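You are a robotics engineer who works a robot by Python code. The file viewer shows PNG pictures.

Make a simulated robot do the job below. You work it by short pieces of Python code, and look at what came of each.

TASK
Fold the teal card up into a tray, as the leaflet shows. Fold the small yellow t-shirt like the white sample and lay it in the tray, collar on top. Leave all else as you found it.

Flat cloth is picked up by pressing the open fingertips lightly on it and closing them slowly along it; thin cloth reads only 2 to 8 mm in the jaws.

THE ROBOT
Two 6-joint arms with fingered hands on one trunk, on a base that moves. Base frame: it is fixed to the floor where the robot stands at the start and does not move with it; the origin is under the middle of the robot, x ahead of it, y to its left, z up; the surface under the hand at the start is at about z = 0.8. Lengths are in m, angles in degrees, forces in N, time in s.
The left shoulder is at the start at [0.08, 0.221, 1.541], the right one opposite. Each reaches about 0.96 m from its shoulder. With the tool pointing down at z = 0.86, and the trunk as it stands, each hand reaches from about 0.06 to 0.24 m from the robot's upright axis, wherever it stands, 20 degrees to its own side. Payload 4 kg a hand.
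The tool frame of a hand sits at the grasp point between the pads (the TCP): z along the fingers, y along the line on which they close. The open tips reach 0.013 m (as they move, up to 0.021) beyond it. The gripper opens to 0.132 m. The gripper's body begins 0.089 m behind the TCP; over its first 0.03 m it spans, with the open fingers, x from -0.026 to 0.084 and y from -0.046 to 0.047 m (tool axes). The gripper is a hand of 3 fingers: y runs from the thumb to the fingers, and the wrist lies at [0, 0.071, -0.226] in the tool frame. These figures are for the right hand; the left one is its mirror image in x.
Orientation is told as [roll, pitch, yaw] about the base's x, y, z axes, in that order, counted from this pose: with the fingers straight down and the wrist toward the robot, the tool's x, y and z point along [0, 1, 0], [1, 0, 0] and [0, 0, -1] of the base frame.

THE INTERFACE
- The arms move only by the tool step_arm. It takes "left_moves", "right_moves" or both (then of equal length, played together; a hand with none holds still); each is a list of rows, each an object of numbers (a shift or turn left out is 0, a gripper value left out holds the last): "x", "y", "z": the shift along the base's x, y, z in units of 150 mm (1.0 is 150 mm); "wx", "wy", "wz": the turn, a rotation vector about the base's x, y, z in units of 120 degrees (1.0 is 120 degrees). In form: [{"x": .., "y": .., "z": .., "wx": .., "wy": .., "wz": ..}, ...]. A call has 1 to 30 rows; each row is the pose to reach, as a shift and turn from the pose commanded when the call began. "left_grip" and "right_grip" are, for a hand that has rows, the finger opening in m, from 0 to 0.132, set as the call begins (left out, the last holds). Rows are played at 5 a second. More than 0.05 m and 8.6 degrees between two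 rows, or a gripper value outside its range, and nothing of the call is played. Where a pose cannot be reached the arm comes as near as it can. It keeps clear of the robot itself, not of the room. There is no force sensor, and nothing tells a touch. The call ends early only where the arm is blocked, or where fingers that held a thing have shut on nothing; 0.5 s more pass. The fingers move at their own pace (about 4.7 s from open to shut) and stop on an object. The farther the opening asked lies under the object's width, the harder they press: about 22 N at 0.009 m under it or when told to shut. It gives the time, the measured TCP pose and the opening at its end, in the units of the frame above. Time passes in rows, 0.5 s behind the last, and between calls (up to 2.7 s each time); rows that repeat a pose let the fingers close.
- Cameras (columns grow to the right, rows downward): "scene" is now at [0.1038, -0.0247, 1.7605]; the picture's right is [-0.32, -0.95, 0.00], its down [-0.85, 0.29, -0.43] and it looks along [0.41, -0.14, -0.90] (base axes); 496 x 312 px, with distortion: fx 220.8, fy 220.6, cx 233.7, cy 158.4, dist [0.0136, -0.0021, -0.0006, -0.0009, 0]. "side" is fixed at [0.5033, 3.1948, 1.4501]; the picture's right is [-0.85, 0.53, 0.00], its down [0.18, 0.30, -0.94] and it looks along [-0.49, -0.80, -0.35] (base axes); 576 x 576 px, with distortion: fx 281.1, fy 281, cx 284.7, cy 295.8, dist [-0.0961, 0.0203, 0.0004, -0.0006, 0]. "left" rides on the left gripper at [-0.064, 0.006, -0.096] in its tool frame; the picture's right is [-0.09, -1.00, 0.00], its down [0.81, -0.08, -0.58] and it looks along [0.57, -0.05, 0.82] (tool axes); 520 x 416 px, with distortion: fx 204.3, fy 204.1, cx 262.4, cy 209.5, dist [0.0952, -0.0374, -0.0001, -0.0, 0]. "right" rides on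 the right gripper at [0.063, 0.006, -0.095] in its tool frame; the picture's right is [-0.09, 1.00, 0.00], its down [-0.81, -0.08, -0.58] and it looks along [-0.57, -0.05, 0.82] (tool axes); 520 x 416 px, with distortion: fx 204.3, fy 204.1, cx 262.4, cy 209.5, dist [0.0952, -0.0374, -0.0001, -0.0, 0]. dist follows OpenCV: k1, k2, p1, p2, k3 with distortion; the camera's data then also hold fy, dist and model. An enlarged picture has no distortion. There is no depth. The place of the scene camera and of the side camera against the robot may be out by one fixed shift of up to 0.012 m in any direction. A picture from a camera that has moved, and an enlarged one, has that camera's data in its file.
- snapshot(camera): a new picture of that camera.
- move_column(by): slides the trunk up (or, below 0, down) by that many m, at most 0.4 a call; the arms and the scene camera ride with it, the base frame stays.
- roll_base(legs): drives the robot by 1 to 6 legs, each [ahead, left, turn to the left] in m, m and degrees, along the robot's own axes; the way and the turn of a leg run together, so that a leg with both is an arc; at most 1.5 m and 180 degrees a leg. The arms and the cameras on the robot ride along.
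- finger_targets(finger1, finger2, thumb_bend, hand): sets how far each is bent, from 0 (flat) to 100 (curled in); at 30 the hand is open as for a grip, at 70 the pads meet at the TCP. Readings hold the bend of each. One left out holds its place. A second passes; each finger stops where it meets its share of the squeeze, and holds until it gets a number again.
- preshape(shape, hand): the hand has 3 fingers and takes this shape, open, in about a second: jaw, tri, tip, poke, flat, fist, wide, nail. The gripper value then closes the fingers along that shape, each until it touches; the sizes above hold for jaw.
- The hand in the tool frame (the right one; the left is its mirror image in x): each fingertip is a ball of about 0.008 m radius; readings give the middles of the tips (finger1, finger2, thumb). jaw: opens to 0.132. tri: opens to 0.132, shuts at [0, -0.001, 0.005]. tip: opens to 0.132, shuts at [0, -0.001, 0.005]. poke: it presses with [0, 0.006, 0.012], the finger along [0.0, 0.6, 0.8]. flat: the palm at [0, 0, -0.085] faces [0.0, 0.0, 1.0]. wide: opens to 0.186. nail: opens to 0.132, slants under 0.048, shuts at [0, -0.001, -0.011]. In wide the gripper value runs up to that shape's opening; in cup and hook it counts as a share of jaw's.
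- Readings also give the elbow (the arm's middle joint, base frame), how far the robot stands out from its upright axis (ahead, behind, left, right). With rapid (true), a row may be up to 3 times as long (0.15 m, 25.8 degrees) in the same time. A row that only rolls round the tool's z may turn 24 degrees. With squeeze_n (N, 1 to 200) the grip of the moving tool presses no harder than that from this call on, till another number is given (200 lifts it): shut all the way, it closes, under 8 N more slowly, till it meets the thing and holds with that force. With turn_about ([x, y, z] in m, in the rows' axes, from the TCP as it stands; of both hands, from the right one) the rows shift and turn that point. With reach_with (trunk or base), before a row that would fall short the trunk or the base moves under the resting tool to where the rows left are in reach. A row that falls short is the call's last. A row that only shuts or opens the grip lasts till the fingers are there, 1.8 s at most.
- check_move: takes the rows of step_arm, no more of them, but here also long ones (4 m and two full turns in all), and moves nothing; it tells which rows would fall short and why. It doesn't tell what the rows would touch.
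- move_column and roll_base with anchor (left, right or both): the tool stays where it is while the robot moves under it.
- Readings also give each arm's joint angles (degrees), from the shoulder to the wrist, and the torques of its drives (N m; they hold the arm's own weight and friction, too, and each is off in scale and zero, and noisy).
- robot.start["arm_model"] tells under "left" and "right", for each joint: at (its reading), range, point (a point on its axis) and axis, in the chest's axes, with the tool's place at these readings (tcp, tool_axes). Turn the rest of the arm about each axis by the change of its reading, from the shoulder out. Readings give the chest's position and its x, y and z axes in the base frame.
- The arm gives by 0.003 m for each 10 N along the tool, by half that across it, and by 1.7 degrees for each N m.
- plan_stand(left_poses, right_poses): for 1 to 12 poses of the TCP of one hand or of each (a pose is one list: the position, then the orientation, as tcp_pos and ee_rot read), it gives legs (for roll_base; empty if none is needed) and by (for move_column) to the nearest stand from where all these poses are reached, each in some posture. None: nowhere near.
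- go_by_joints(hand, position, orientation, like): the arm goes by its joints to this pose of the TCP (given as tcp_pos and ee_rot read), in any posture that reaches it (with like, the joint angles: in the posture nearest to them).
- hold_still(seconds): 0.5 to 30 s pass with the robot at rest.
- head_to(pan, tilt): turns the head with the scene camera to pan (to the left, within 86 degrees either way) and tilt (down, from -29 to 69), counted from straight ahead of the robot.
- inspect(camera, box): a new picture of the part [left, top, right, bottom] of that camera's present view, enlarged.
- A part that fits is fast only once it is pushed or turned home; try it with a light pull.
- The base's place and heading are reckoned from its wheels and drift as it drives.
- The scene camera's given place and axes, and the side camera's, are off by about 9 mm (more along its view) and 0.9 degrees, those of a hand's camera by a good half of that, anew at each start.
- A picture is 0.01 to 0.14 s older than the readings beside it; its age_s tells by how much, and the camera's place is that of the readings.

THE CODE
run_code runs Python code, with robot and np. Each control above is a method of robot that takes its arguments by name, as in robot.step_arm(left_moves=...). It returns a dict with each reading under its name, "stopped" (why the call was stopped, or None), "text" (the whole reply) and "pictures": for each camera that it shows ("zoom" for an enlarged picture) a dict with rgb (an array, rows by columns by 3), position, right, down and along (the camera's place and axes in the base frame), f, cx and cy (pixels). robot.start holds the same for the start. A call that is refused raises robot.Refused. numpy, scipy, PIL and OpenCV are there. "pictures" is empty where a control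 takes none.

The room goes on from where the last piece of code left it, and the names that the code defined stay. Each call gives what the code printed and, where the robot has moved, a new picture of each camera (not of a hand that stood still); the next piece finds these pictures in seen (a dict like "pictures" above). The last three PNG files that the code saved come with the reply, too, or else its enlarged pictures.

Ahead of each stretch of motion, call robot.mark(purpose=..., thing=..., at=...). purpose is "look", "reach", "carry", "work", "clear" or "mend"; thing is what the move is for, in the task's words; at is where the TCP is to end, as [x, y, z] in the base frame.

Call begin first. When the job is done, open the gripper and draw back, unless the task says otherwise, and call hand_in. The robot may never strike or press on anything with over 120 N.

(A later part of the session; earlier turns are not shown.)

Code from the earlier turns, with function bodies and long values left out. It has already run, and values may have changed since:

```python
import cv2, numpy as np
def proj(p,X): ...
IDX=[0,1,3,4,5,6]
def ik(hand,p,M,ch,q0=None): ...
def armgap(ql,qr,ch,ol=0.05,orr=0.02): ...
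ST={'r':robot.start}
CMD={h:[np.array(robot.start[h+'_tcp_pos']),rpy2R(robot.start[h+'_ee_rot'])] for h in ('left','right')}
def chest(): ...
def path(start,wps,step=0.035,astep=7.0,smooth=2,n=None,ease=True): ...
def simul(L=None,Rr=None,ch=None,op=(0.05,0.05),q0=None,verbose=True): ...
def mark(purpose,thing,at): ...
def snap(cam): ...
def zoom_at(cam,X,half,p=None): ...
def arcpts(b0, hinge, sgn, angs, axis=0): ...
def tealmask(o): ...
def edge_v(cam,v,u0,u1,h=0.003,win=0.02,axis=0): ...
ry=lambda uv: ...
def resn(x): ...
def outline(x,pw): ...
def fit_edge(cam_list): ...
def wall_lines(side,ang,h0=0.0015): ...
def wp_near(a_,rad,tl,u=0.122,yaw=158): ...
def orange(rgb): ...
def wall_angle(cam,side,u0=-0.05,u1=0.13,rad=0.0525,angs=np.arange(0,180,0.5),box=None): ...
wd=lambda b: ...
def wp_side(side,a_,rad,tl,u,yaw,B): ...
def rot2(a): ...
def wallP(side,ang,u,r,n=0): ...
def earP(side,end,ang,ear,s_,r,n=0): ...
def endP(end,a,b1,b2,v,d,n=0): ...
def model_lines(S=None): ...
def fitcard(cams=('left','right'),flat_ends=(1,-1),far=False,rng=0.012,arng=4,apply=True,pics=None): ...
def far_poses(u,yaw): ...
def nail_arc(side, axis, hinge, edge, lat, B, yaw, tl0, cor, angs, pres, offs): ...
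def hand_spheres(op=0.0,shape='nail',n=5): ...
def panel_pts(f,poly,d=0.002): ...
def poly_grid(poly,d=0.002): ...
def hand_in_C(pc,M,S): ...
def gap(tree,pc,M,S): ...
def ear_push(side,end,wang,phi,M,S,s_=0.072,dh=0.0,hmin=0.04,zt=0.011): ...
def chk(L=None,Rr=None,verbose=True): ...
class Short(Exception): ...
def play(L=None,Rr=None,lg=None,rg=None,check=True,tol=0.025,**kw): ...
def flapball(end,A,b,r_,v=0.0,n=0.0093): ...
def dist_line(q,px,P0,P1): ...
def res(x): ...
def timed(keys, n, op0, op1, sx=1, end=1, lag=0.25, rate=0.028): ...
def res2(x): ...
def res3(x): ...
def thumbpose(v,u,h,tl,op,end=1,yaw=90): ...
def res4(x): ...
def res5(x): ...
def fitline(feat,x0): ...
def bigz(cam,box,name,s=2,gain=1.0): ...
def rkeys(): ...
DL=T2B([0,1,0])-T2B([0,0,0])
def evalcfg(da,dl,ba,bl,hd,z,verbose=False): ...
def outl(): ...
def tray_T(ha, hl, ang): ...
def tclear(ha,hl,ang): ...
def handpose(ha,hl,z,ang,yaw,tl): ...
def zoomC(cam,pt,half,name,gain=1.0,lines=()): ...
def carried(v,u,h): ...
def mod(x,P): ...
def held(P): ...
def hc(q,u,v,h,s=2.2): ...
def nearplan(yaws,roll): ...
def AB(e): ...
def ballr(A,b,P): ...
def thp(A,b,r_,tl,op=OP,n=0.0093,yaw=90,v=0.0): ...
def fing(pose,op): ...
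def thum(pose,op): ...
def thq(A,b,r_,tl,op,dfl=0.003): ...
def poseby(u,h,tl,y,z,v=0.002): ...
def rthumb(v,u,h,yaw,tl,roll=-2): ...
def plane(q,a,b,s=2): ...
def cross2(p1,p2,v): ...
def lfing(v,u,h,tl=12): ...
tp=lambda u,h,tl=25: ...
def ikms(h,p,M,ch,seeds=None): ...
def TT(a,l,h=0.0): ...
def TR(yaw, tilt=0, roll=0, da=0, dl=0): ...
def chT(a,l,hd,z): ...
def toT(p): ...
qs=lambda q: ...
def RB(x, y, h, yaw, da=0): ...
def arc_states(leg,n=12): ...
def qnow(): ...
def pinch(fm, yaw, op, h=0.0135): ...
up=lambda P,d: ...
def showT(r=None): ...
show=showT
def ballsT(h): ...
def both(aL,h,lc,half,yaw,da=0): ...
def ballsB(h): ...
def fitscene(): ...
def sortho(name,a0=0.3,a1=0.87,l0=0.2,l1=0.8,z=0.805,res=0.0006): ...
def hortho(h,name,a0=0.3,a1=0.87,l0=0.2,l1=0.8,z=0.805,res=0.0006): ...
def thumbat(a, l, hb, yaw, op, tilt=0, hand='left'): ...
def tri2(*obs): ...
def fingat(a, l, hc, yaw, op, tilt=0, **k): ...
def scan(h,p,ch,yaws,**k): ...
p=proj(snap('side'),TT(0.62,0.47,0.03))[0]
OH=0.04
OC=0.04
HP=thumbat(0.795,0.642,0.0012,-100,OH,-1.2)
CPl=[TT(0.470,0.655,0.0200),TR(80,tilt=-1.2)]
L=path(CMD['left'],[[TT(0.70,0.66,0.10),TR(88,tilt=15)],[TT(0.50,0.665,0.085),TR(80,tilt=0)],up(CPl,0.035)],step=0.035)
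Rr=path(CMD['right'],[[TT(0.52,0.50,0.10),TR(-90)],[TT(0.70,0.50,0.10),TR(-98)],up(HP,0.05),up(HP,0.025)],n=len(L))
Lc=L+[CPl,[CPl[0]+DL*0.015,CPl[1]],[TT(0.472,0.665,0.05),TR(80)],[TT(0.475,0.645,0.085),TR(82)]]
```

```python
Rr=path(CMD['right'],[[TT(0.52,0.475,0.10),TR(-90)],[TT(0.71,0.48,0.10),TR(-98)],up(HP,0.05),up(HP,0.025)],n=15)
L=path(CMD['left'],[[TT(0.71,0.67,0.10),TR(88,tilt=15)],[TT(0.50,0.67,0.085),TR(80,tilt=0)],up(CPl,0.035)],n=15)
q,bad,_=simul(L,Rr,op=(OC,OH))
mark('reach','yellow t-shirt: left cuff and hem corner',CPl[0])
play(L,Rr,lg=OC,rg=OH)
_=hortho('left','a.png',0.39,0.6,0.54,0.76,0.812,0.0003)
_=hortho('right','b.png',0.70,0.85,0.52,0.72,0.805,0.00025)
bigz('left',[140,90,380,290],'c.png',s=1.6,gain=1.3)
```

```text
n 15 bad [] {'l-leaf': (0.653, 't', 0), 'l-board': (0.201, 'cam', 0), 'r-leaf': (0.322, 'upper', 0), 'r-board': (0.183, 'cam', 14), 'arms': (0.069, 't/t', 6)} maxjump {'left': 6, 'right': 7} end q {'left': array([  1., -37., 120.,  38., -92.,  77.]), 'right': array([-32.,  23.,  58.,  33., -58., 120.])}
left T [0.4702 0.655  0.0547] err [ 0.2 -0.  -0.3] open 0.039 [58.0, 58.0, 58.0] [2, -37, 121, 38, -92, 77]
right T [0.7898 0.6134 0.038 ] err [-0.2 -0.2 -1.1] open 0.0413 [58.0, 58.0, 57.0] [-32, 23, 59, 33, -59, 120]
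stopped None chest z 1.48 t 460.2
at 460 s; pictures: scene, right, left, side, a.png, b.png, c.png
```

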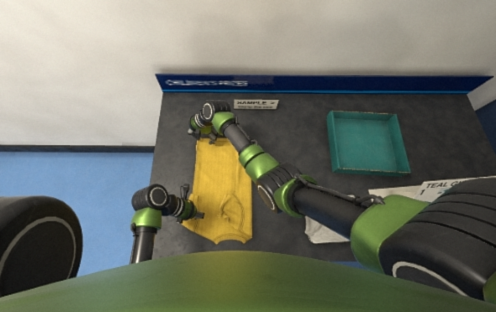

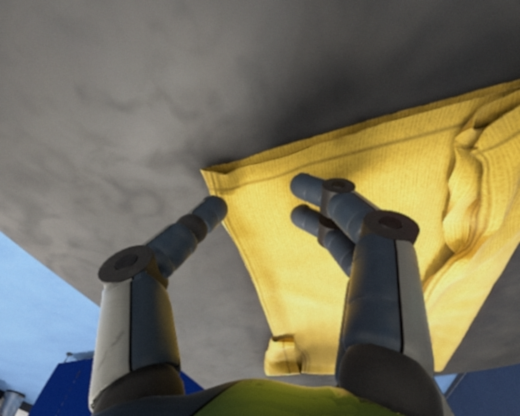

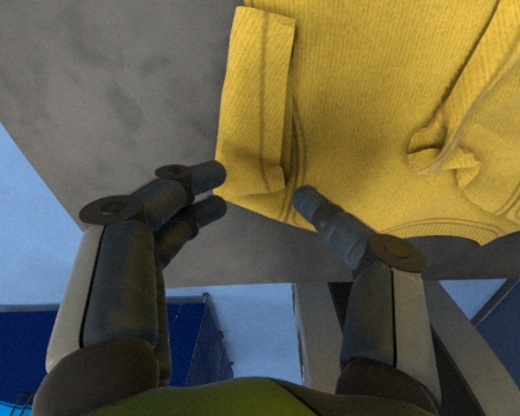

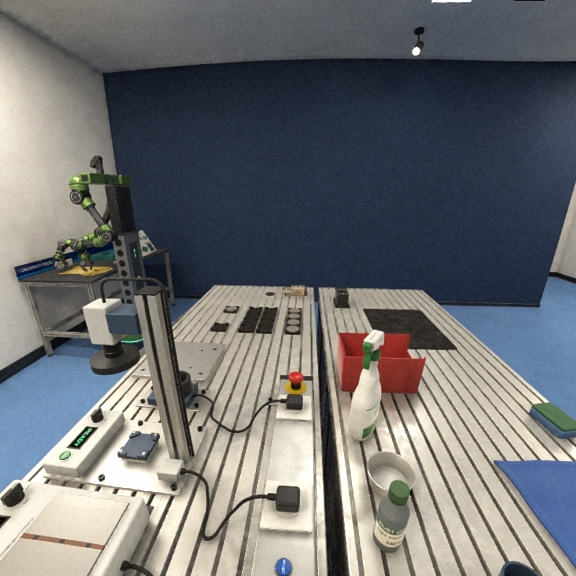

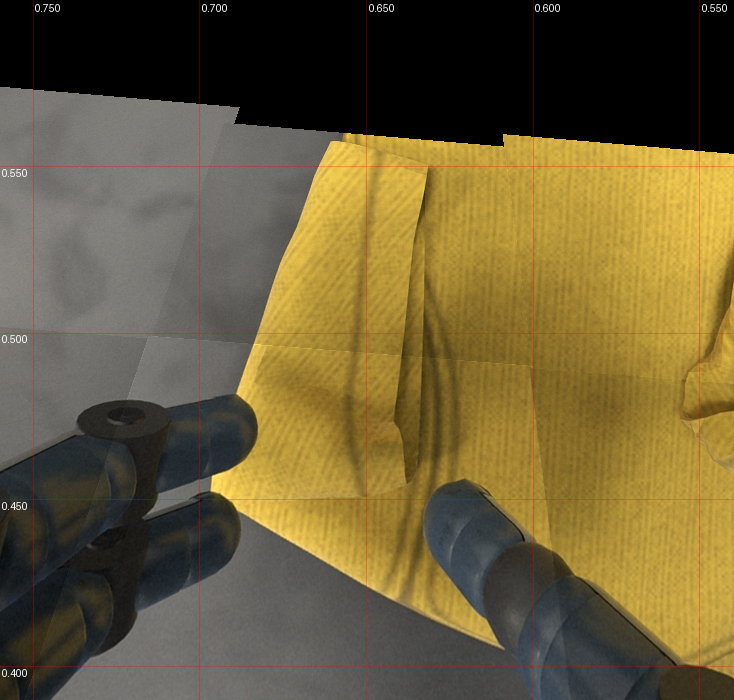

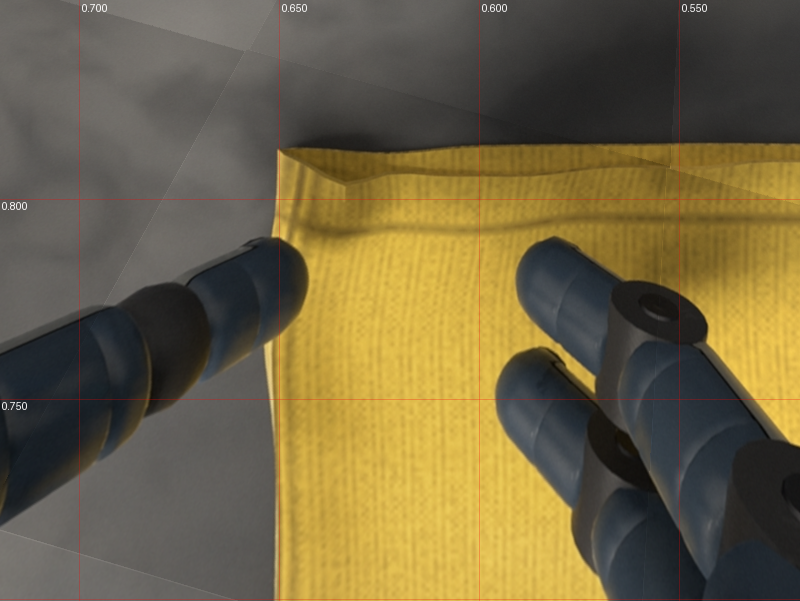

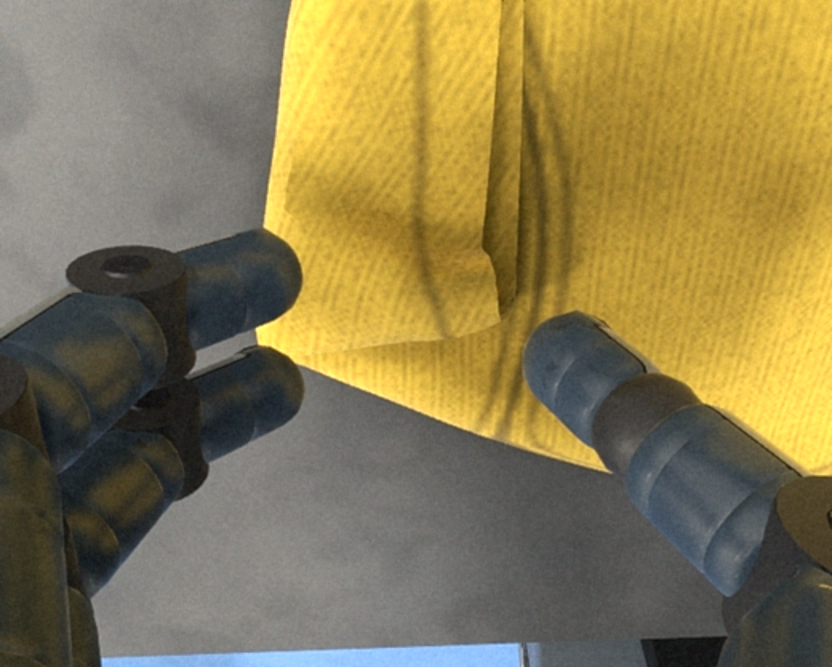

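```python
CPl=[TT(0.472,0.652,0.0195),TR(80,tilt=-1.2)]
HP=thumbat(0.793,0.643,0.0012,-100,OH,-1.2)
L=path(CMD['left'],[up(CPl,0.01)],n=2)+[CPl,CPl]; Rr=path(CMD['right'],[up(HP,0.006)],n=2)+[HP,HP]
play(L,Rr); print(ballsT('left'),ballsT('right'))
n=9
dR=HP[1][:,1]*np.array([1,1,0])
Rr=[[HP[0]+dR*0.016*min(1,(k+1)/6.5),HP[1]] for k in range(n)]
L=[[CPl[0]+DL*0.012*min(1,(k+1)/6.5)-np.array([0,0,0.0008]),CPl[1]] for k in range(n)]
mark('work','yellow t-shirt: pinch the left cuff and hem corner',L[-1][0])
play(L,Rr,lg=0.0,rg=0.0); print(ballsT('left'),ballsT('right'))
bigz('right',[170,130,350,275],'a.png',s=1.6,gain=1.0); bigz('left',[170,130,350,275],'b.png',s=1.6,gain=1.4)
```

```text
left T [0.4722 0.6519 0.0195] err [ 0.2 -0.1  0. ] open 0.039 [58.0, 58.0, 58.0] [0, -36, 114, 38, -87, 74]
right T [0.7878 0.6145 0.0155] err [-0.1  0.   1.4] open 0.0394 [58.0, 58.0, 58.0] [-32, 24, 53, 35, -55, 117]
stopped None chest z 1.48 t 461.7
[[0.4892 0.678  0.0149]
 [0.4656 0.6818 0.0146]
 [0.4665 0.6229 0.0148]] [[0.7948 0.5846 0.0111]
 [0.771  0.589  0.0097]
 [0.7931 0.6422 0.0114]]
left T [0.4721 0.6641 0.0194] err [0.1 0.1 0.7] open 0.0 [70.0, 71.0, 70.0] [6, -35, 114, 37, -90, 71]
right T [0.7855 0.5992 0.0162] err [0.3 0.5 2.1] open 0.0 [71.0, 71.0, 70.0] [-31, 22, 57, 35, -56, 117]
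stopped None chest z 1.4799 t 464.2
[[0.4853 0.6692 0.0138]
 [0.4612 0.6724 0.0125]
 [0.4715 0.6586 0.0145]] [[0.7961 0.5921 0.0102]
 [0.7733 0.596  0.0101]
 [0.7868 0.6081 0.011 ]]
at 466 s; pictures: scene, right, left, side, a.png, b.png
```

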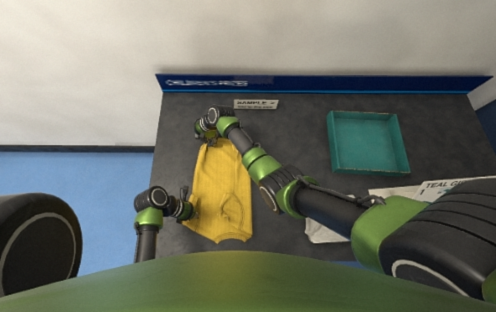

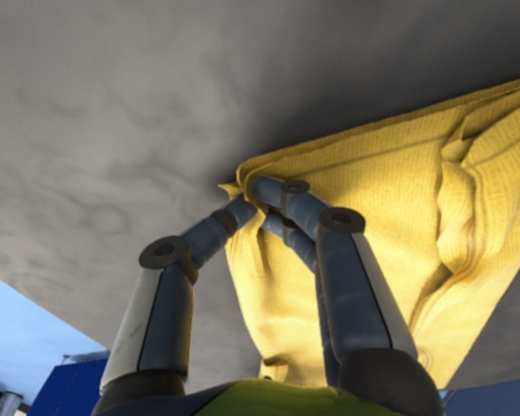

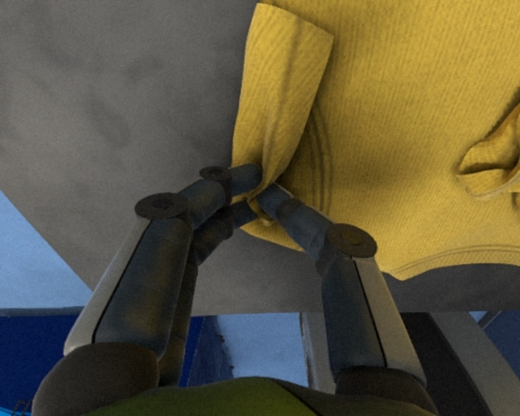

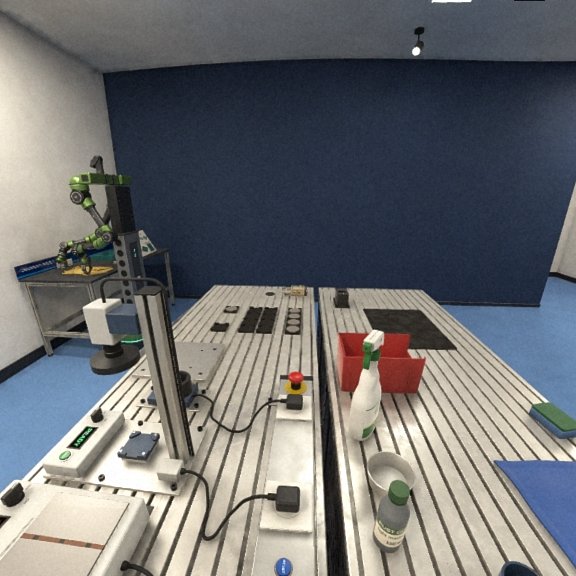

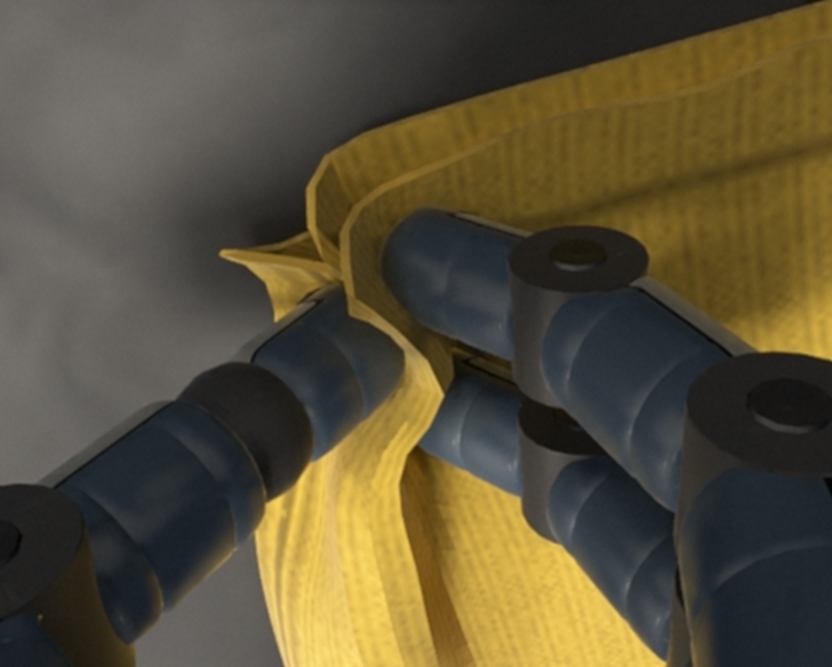

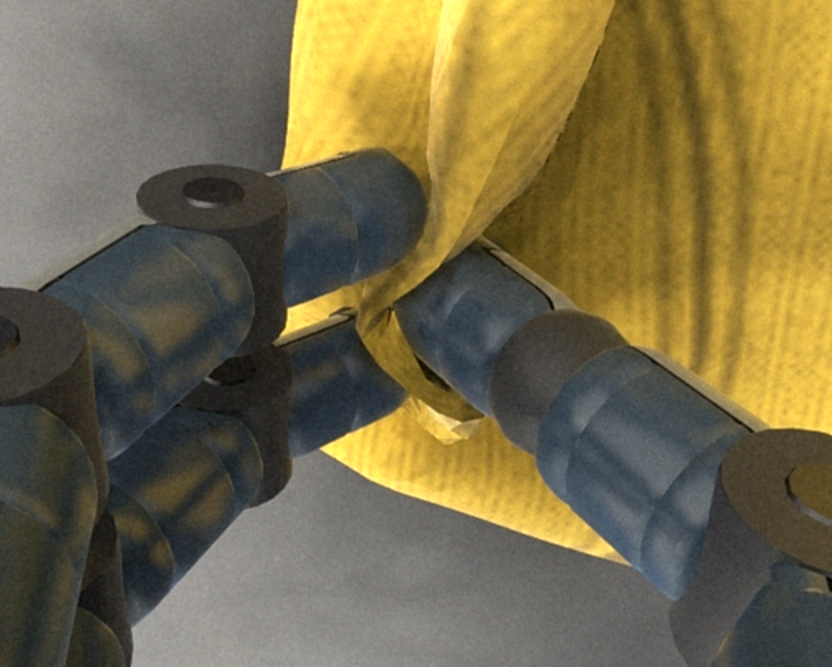

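```python
L=path(CMD['left'],[[TT(0.473,0.664,0.05),TR(81)],[TT(0.476,0.645,0.095),TR(84)],[TT(0.478,0.585,0.125),TR(87)],[TT(0.478,0.515,0.10),TR(87)],[TT(0.478,0.480,0.04),TR(86)]],step=0.02)
Rr=path(CMD['right'],[[TT(0.785,0.60,0.03),TR(-99,tilt=2)],[TT(0.785,0.59,0.055),TR(-97,tilt=20)],[TT(0.785,0.565,0.058),TR(-94,tilt=40)],[TT(0.785,0.535,0.04),TR(-92,tilt=55)]],n=len(L))
q,bad,_=simul(L,Rr,op=(0.01,0.01))
mark('work','yellow t-shirt: fold the left side in',L[-1][0])
play(L,Rr)
p=proj(snap('side'),TT(0.66,0.52,0.03))[0]; bigz('side',[p[0]-19,p[1]-19,p[0]+19,p[1]+19],'a.png',s=1.6)
bigz('right',[150,100,350,290],'b.png',s=1.8,gain=1.0)
_=sortho('c.png',a0=0.32,a1=0.90)
```

```text
n 17 bad [] {'l-leaf': (0.509, 't', 16), 'l-board': (0.492, 'cam', 16), 'r-leaf': (0.326, 'elb', 15), 'r-board': (0.187, 'cam', 0), 'arms': (0.116, 'wrist/elb', 12)} maxjump {'left': 7, 'right': 13} end q {'left': array([-49., -24., 111.,  32., -60., 126.]), 'right': array([ -4.,  28.,  19.,  98., -89.,  47.])}
left T [0.4785 0.4796 0.0398] err [ 0.5 -0.4 -0.2] open 0.0 [70.0, 71.0, 70.0] [-49, -25, 111, 32, -60, 126]
right T [0.7843 0.534  0.039 ] err [-0.7 -1.  -1. ] open 0.0 [71.0, 71.0, 70.0] [-4, 26, 25, 98, -88, 50]
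stopped None chest z 1.48 t 470.9
at 471 s; pictures: scene, right, left, side, a.png, b.png, c.png
```

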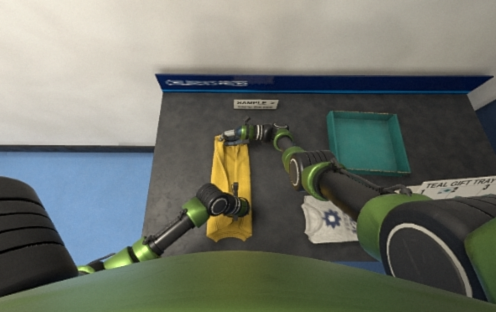

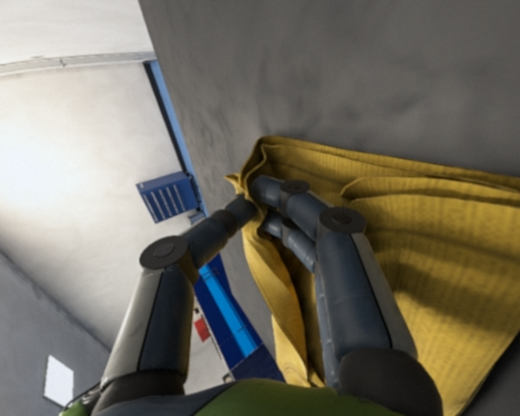

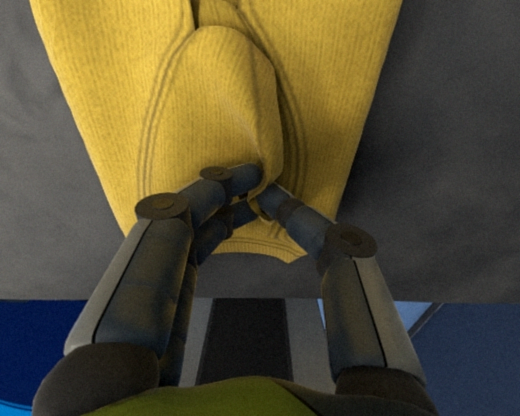

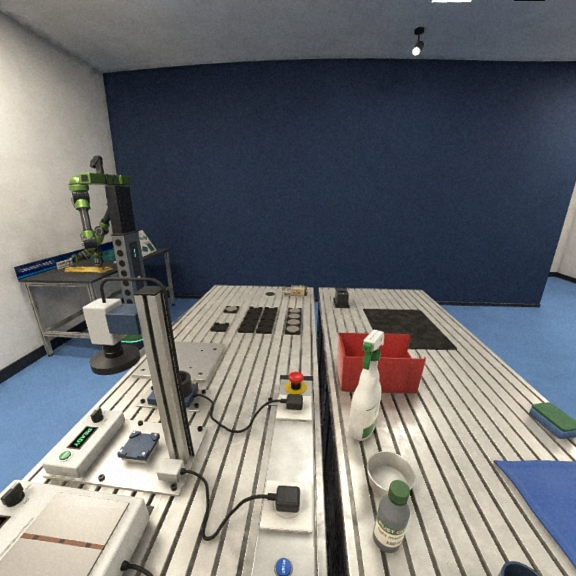

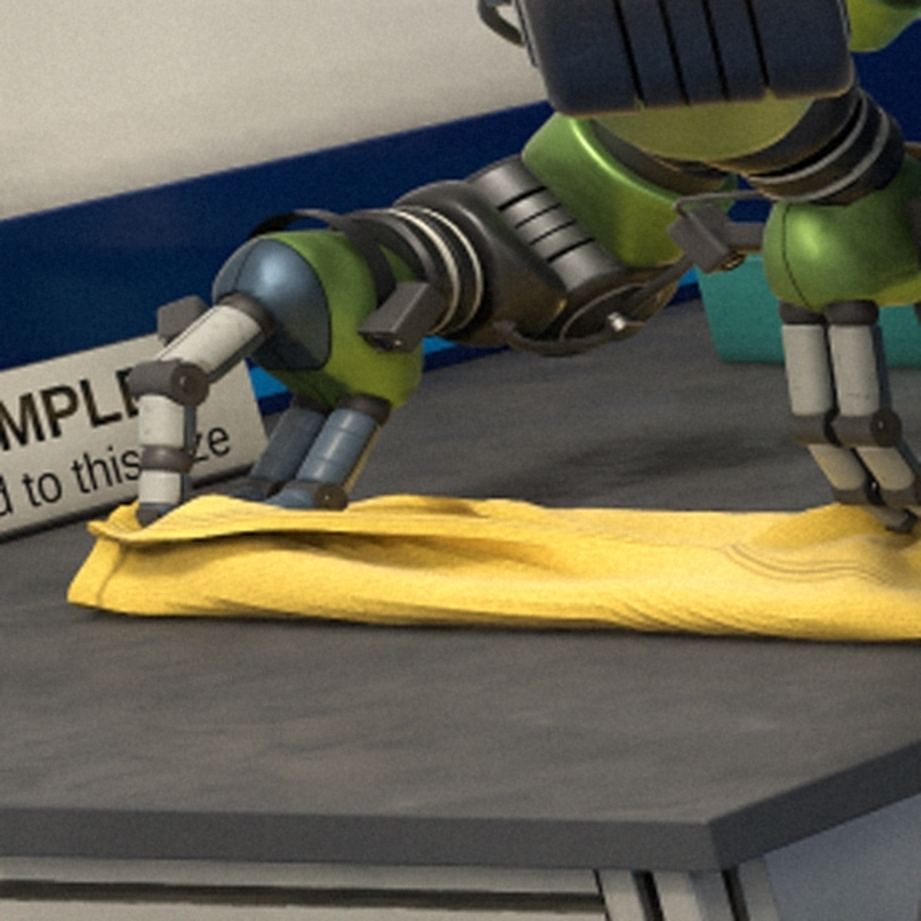

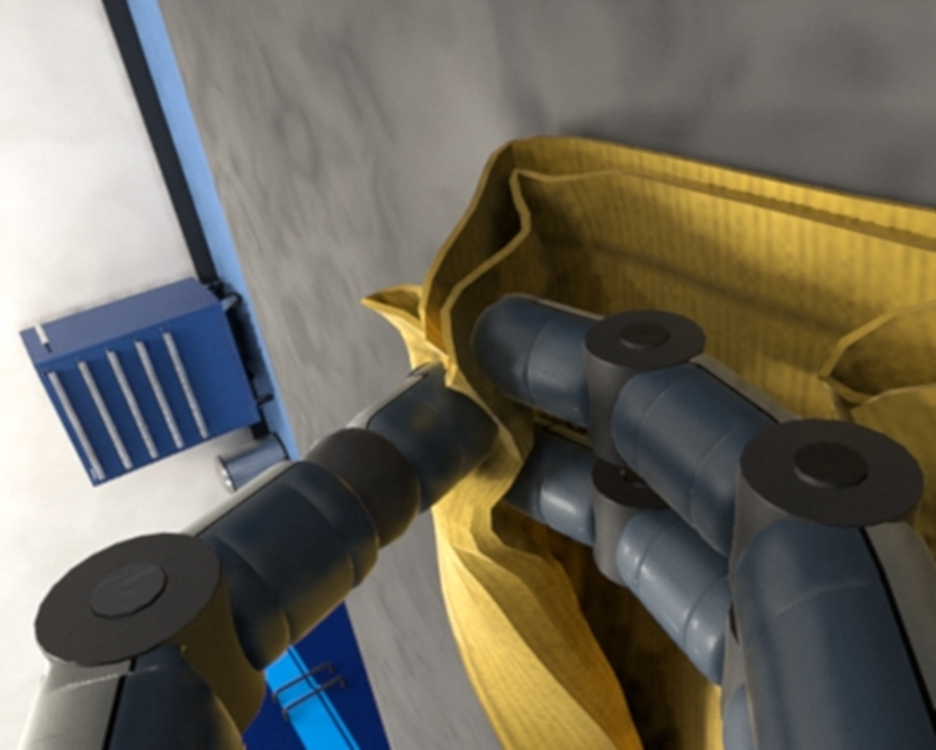

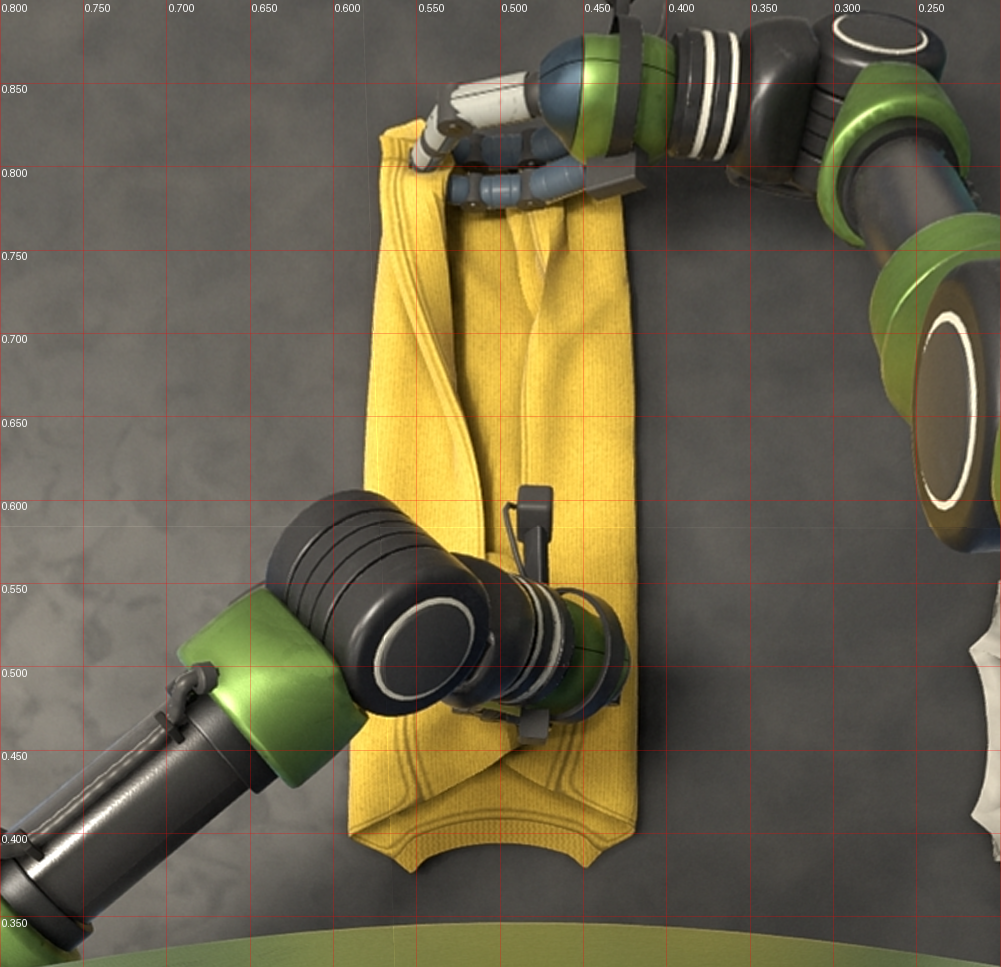

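```python
print(ballsT('right'))
def thc(a,l,hc,yaw,op,tilt): return thumbat(a,l,hc-0.008,yaw,op,tilt)
Rr=[thc(0.785,l,h,-92,op,t) for l,h,op,t in ((0.536,0.041,0.004,50),(0.535,0.04,0.01,43),(0.533,0.039,0.015,36),(0.53,0.037,0.02,28),(0.525,0.035,0.02,20),(0.518,0.034,0.02,12),(0.509,0.033,0.02,5),(0.50,0.033,0.02,0),(0.492,0.038,0.02,0),(0.487,0.055,0.02,0),(0.487,0.075,0.02,0))]
L=[[TT(0.478,l,h),TR(86)] for l,h in ((0.477,0.04),(0.474,0.04),(0.471,0.04),(0.468,0.04),(0.465,0.041),(0.461,0.043),(0.457,0.048),(0.455,0.056),(0.457,0.07),(0.465,0.085),(0.48,0.095))]
q,bad,_=simul(L,Rr,op=(0.045,0.02))
mark('clear','yellow t-shirt: left cuff and hem corner',L[-1][0])
play(L,Rr,lg=0.045,rg=0.02)
p=proj(snap('side'),TT(0.62,0.5,0.03))[0]; bigz('side',[p[0]-22,p[1]-22,p[0]+22,p[1]+22],'a.png',s=1.6)
_=sortho('c.png',a0=0.32,a1=0.90)
bigz('right',[100,60,400,320],'b.png',s=1.6,gain=1.0)
```

```text
[[0.796  0.5354 0.0324]
 [0.7719 0.5354 0.0332]
 [0.7844 0.5433 0.0435]]
n 11 bad [] {'l-leaf': (0.477, 't', 7), 'l-board': (0.492, 'cam', 0), 'r-leaf': (0.32, 'elb', 0), 'r-board': (0.187, 'cam', 4), 'arms': (0.064, 'wrist/elb', 8)} maxjump {'left': 3, 'right': 12} end q {'left': array([-49., -25., 121.,  29., -68., 131.]), 'right': array([-15.,  12.,  81.,  38., -82., 106.])}
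left T [0.4785 0.4799 0.0946] err [ 0.5 -0.1 -0.4] open 0.0454 [56.0, 56.0, 56.0] [-49, -25, 121, 30, -68, 131]
right T [0.7836 0.4675 0.0787] err [-0.7 -0.6 -0.6] open 0.0211 [64.0, 64.0, 64.0] [-16, 11, 82, 38, -82, 106]
stopped None chest z 1.4799 t 473.7
at 474 s; pictures: scene, right, left, side, a.png, c.png, b.png
```

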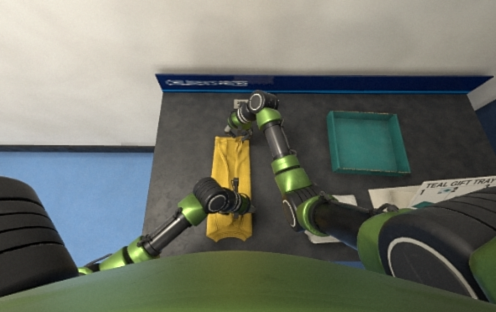

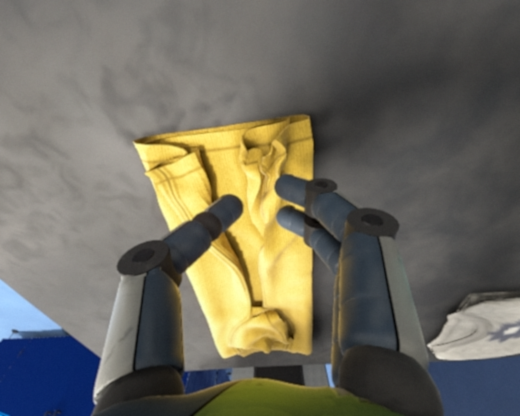

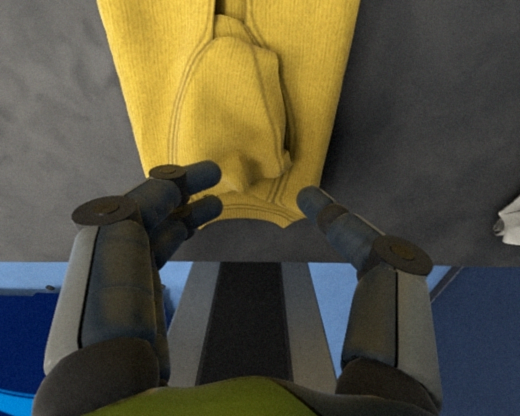

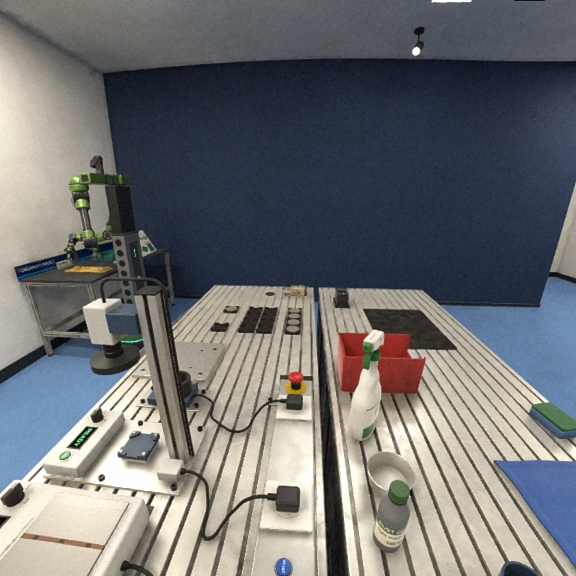

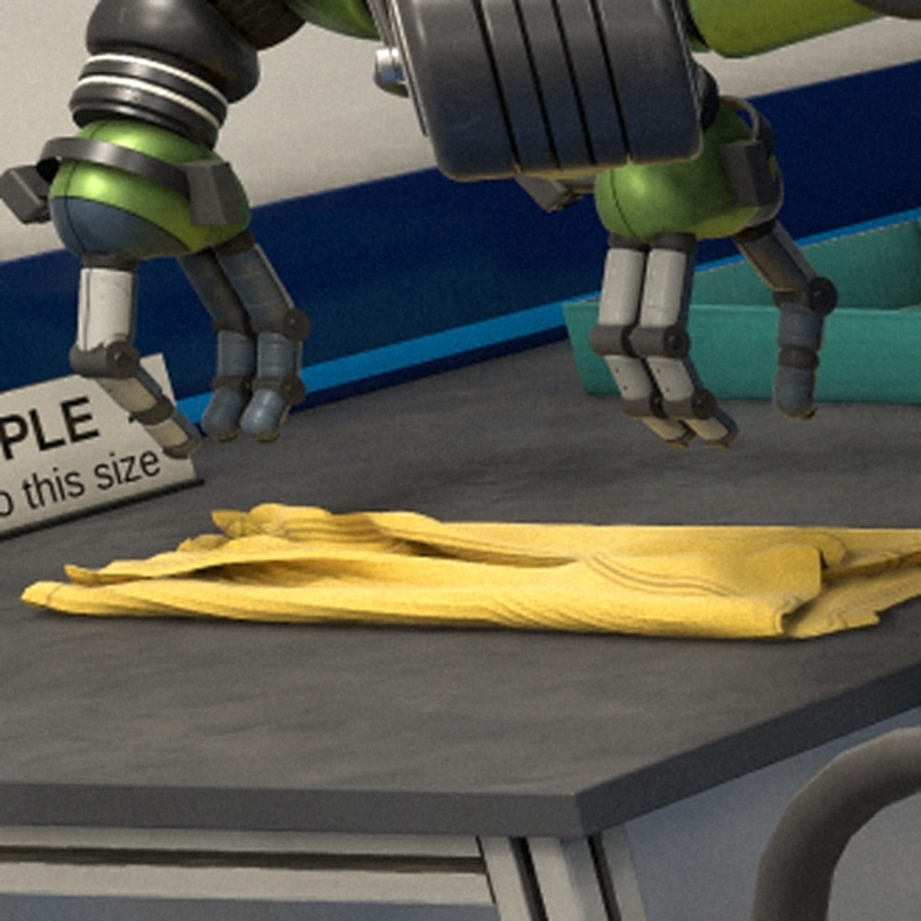

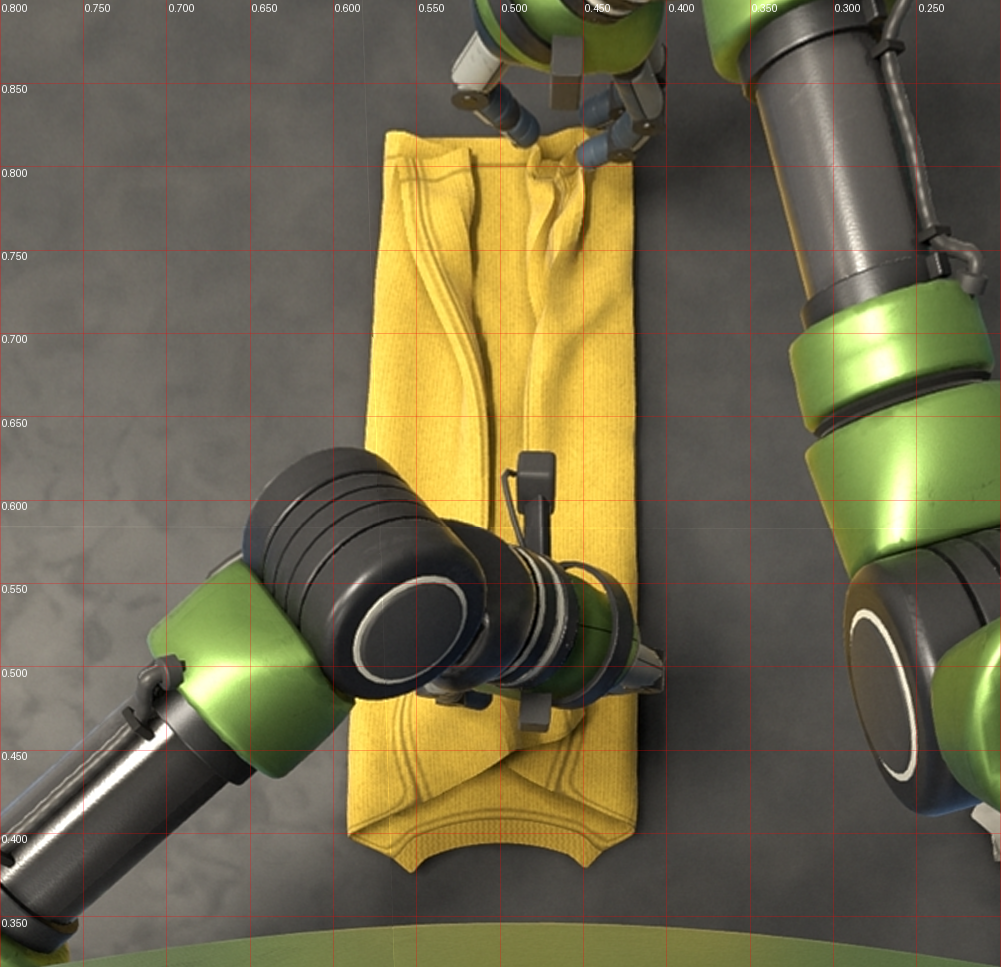

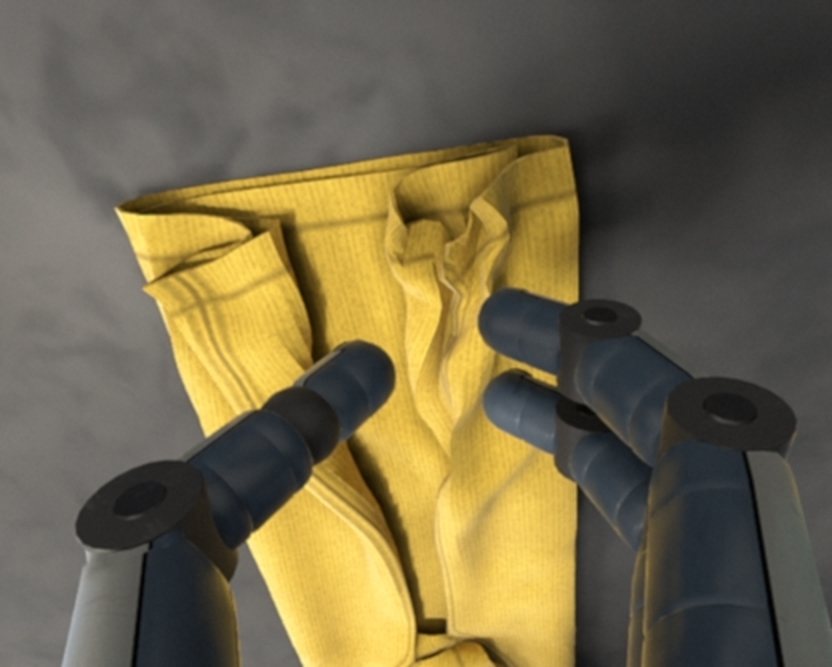

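```python
_=hortho('right','a.png',0.68,0.85,0.39,0.61,0.812,0.00025)
def sym(a,h,lc,half,yaw,tilt=-1.2,da=0,out=0):
    return [TT(a,lc+half,h),TR(yaw,tilt=tilt,da=da,dl=out)],[TT(a,lc-half,h),TR(-yaw,tilt=tilt,da=da,dl=-out)]
ch=chest()
for yaw,out in ((150,0),(150,8),(145,10),(140,12)):
    l,r=sym(0.795,0.018,0.494,0.054,yaw,out=out)
    ql,ok1=ik('left',*l,ch,[-15,15,0,65,20,-45,150]); qr,ok2=ik('right',*r,ch,[-15,15,0,65,20,-45,150])
    print(yaw,out,ok1,ok2,qs(ql),qs(qr),armgap(ql,qr,ch,0.042,0.042))
for ba in (0.13,0.08):
  ch=chT(ba,0.491,0,1.48)
  for yaw,da in ((130,-20),(130,-40),(120,-40),(110,-45)):
    l,r=sym(0.41,0.045,0.504,0.058,yaw,da=da,out=10)
    ql,ok1=ik('left',*l,ch,[-15,-35,0,110,20,-45,140]); qr,ok2=ik('right',*r,ch,[-15,-35,0,110,20,-45,140])
    print(ba,yaw,da,ok1,ok2,qs(ql),qs(qr),armgap(ql,qr,ch,0.02,0.02))
```

```text
150 0 True True [-19, 7, 78, 9, -47, 165] [-18, 7, 78, 10, -47, 164] (0.011, 'wrist/wrist')
150 8 True True [-15, 6, 78, 22, -45, 157] [-14, 6, 78, 23, -46, 156] (0.041, 't/t')
145 10 True True [-13, 6, 78, 30, -47, 147] [-12, 6, 78, 30, -47, 147] (0.037, 't/t')
140 12 True True [-11, 6, 76, 37, -49, 138] [-11, 6, 77, 37, -49, 138] (0.033, 't/t')
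0.13 130 -20 True False [-37, -40, 113, 24, -14, 143] [-47, -37, 112, -13, -16, 172] (0.035, 't/t')
0.13 130 -40 True True [-71, -41, 103, 75, 34, 94] [-76, -37, 102, 82, 39, 88] (0.033, 't/t')
0.13 120 -40 True True [-62, -42, 105, 66, 21, 92] [-71, -38, 104, 80, 27, 80] (0.022, 't/t')
0.13 110 -45 True True [-64, -42, 103, 58, 20, 89] [-72, -38, 102, 75, 26, 75] (0.014, 't/t')
0.08 130 -20 True True [-25, -34, 111, 43, -24, 120] [-34, -32, 110, 24, -20, 143] (0.032, 't/t')
0.08 130 -40 True True [-41, -37, 102, 25, 11, 133] [-52, -34, 101, 63, 17, 99] (0.033, 't/t')
0.08 120 -40 False True [-37, -37, 104, -35, 8, 172] [-47, -35, 102, 42, 7, 110] (0.023, 't/t')
0.08 110 -45 False True [-37, -38, 102, -48, 12, 172] [-47, -35, 101, 7, 7, 134] (0.014, 't/t')
at 474 s; pictures: a.png
```

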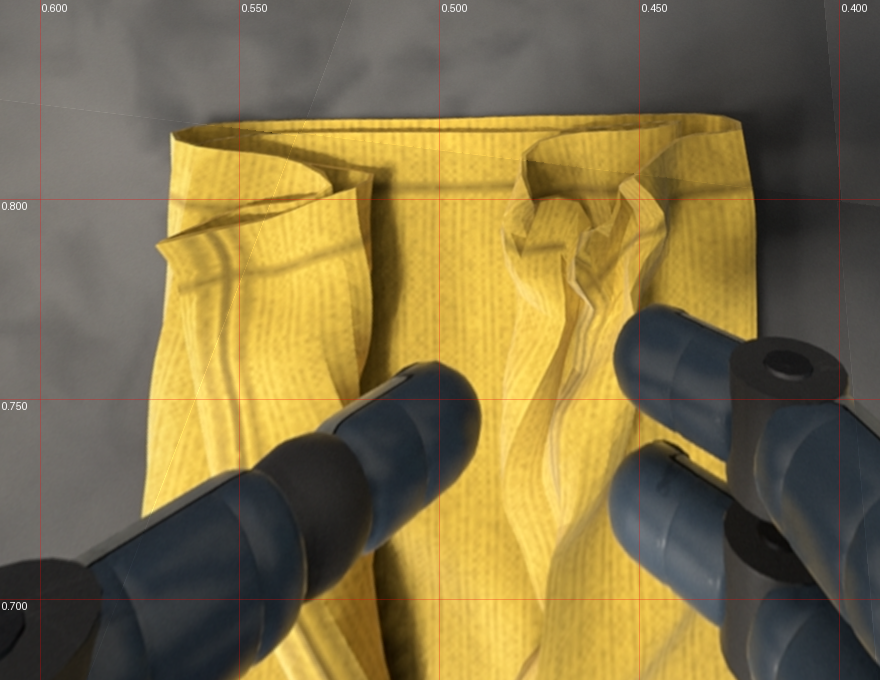

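```python
show(ST['r']) if False else None
sortho('a.png',0.30,0.95,0.25,0.80,0.805,0.001)
```

```text
at 474 s; pictures: a.png
```

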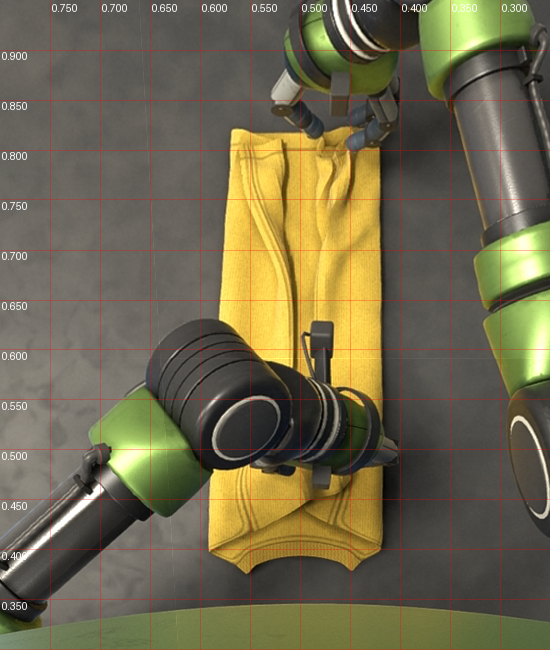

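```python
sortho('a.png',0.68,0.88,0.38,0.64,0.806,0.0003)
bigz('right',[60,40,460,400],'b.png',s=1.0,gain=1.0)
p=proj(snap('side'),TT(0.6,0.5,0.02))[0]; bigz('side',[p[0]-30,p[1]-30,p[0]+30,p[1]+30],'c.png',s=1.6)
show(ST['r'])
for h in ('left','right'): print(h,np.round(ballsT(h),4))
```

```text
left T [0.4785 0.4799 0.0946] err [ 0.5 -0.1 -0.4] open 0.0454 [56.0, 56.0, 56.0] [-49, -25, 121, 30, -68, 131]
right T [0.7836 0.4675 0.0787] err [-0.7 -0.6 -0.6] open 0.0211 [64.0, 64.0, 64.0] [-16, 11, 82, 38, -82, 106]
stopped None chest z 1.4799 t 473.7
left [[0.4921 0.5104 0.0894]
 [0.4676 0.5108 0.0893]
 [0.4761 0.4475 0.0906]]
right [[0.7945 0.4493 0.0745]
 [0.7713 0.4499 0.0741]
 [0.7844 0.4862 0.0742]]
at 474 s; pictures: a.png, b.png, c.png
```

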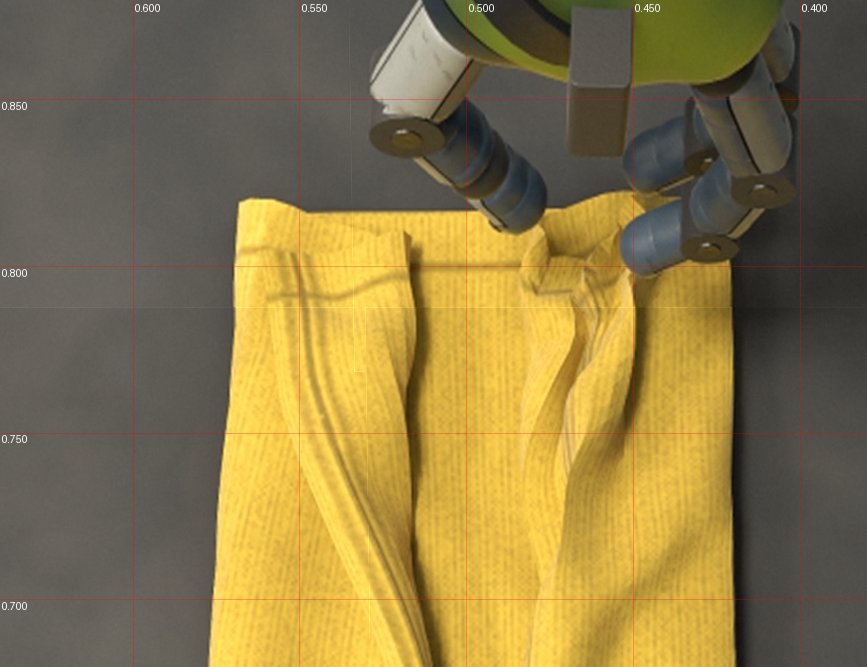

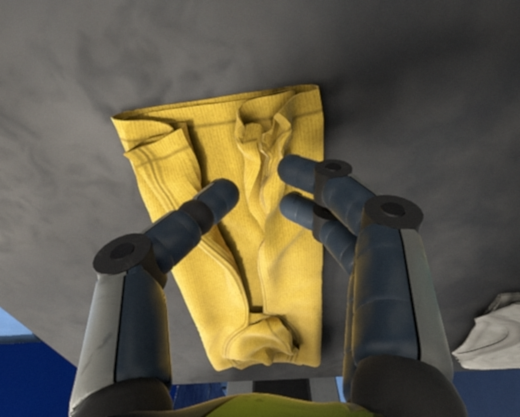

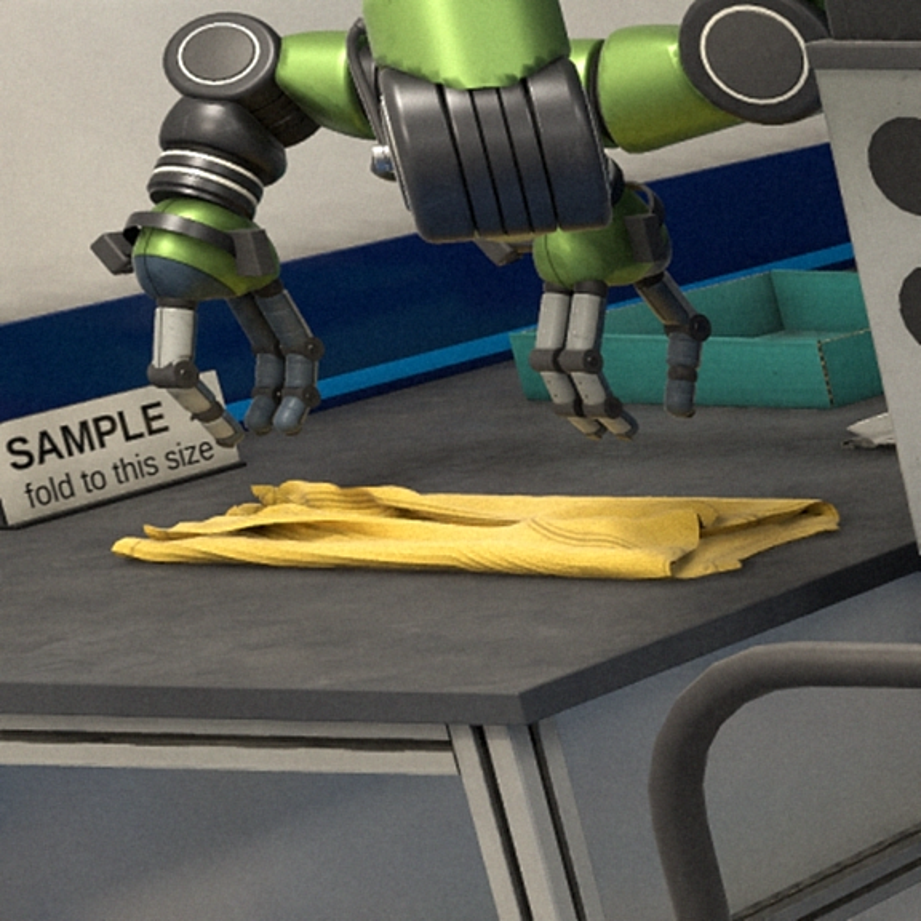

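```python
m=robot.start['arm_model']
print(m['left']['range'], m['right']['range'], IDX)
def pr(L,Rr,ch,op=(0.042,0.042),tag=''):
    ql=ikms('left',*L,ch); qr=ikms('right',*Rr,ch)
    s=tag+' L '+str([np.round(q[IDX]).astype(int).tolist() for q in ql])+' R '+str([np.round(q[IDX]).astype(int).tolist() for q in qr])
    if ql and qr: s+=' '+str(armgap(ql[0],qr[0],ch,*op))
    print(s)
for yaw in (145,155,165,175):
    for out in (0,8):
        L,Rr=sym(0.795,0.014,0.495,0.054,yaw,out=out); pr(L,Rr,chest(),tag=f'pinch yaw{yaw} out{out}')
for ba in (0.08,0.0,-0.08):
    for yaw in (145,160):
        L,Rr=sym(0.415,0.04,0.504,0.056,yaw,out=6); pr(L,Rr,chT(ba,0.495,0,1.48),tag=f'rel base{ba} yaw{yaw}')
```

```text
[[-107.0, 107.0], [-66.0, 124.0], [0.0, 0.0], [2.0, 147.0], [-164.0, 164.0], [-115.0, 115.0], [-172.0, 172.0]] [[-107.0, 107.0], [-66.0, 124.0], [0.0, 0.0], [2.0, 147.0], [-164.0, 164.0], [-115.0, 115.0], [-172.0, 172.0]] [0, 1, 3, 4, 5, 6]
pinch yaw145 out0 L [[-18, 7, 77, 14, -48, 157]] R [[-18, 7, 77, 15, -48, 156]] (0.011, 'wrist/wrist')
pinch yaw145 out8 L [[-14, 6, 77, 27, -46, 149]] R [[-13, 6, 77, 27, -46, 148]] (0.033, 't/t')
pinch yaw155 out0 L [] R [[-19, 7, 77, 5, -46, 172]]
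pinch yaw155 out8 L [[-15, 6, 78, 17, -44, 165]] R [[-15, 6, 78, 18, -44, 164]] (0.048, 'wrist/wrist')
pinch yaw165 out0 L [[-21, 7, 77, -5, -46, -172]] R [[-21, 7, 77, -5, -46, -172]] (0.013, 'wrist/wrist')
pinch yaw165 out8 L [] R []
pinch yaw175 out0 L [[-23, 7, 77, -15, -48, -156]] R [[-22, 7, 77, -14, -48, -156]] (0.014, 'wrist/wrist')
pinch yaw175 out8 L [[-19, 6, 78, -4, -44, -162]] R [[-18, 6, 78, -3, -44, -162]] (0.05, 'wrist/wrist')
rel base0.08 yaw145 L [[-25, -24, 110, 15, -46, 165]] R []
rel base0.08 yaw160 L [[-30, -24, 111, -3, -45, -167]] R [[-34, -23, 110, -7, -46, -161]] (0.043, 'wrist/wrist')
rel base0.0 yaw145 L [[-18, -13, 102, 19, -50, 158]] R [[-22, -12, 101, 16, -49, 163]] (0.034, 't/t')
rel base0.0 yaw160 L [] R []
rel base-0.08 yaw145 L [[-15, -1, 91, 22, -52, 153]] R [[-18, 0, 90, 20, -51, 157]] (0.034, 't/t')
rel base-0.08 yaw160 L [] R []
at 474 s; pictures: none, as the robot has not moved
```

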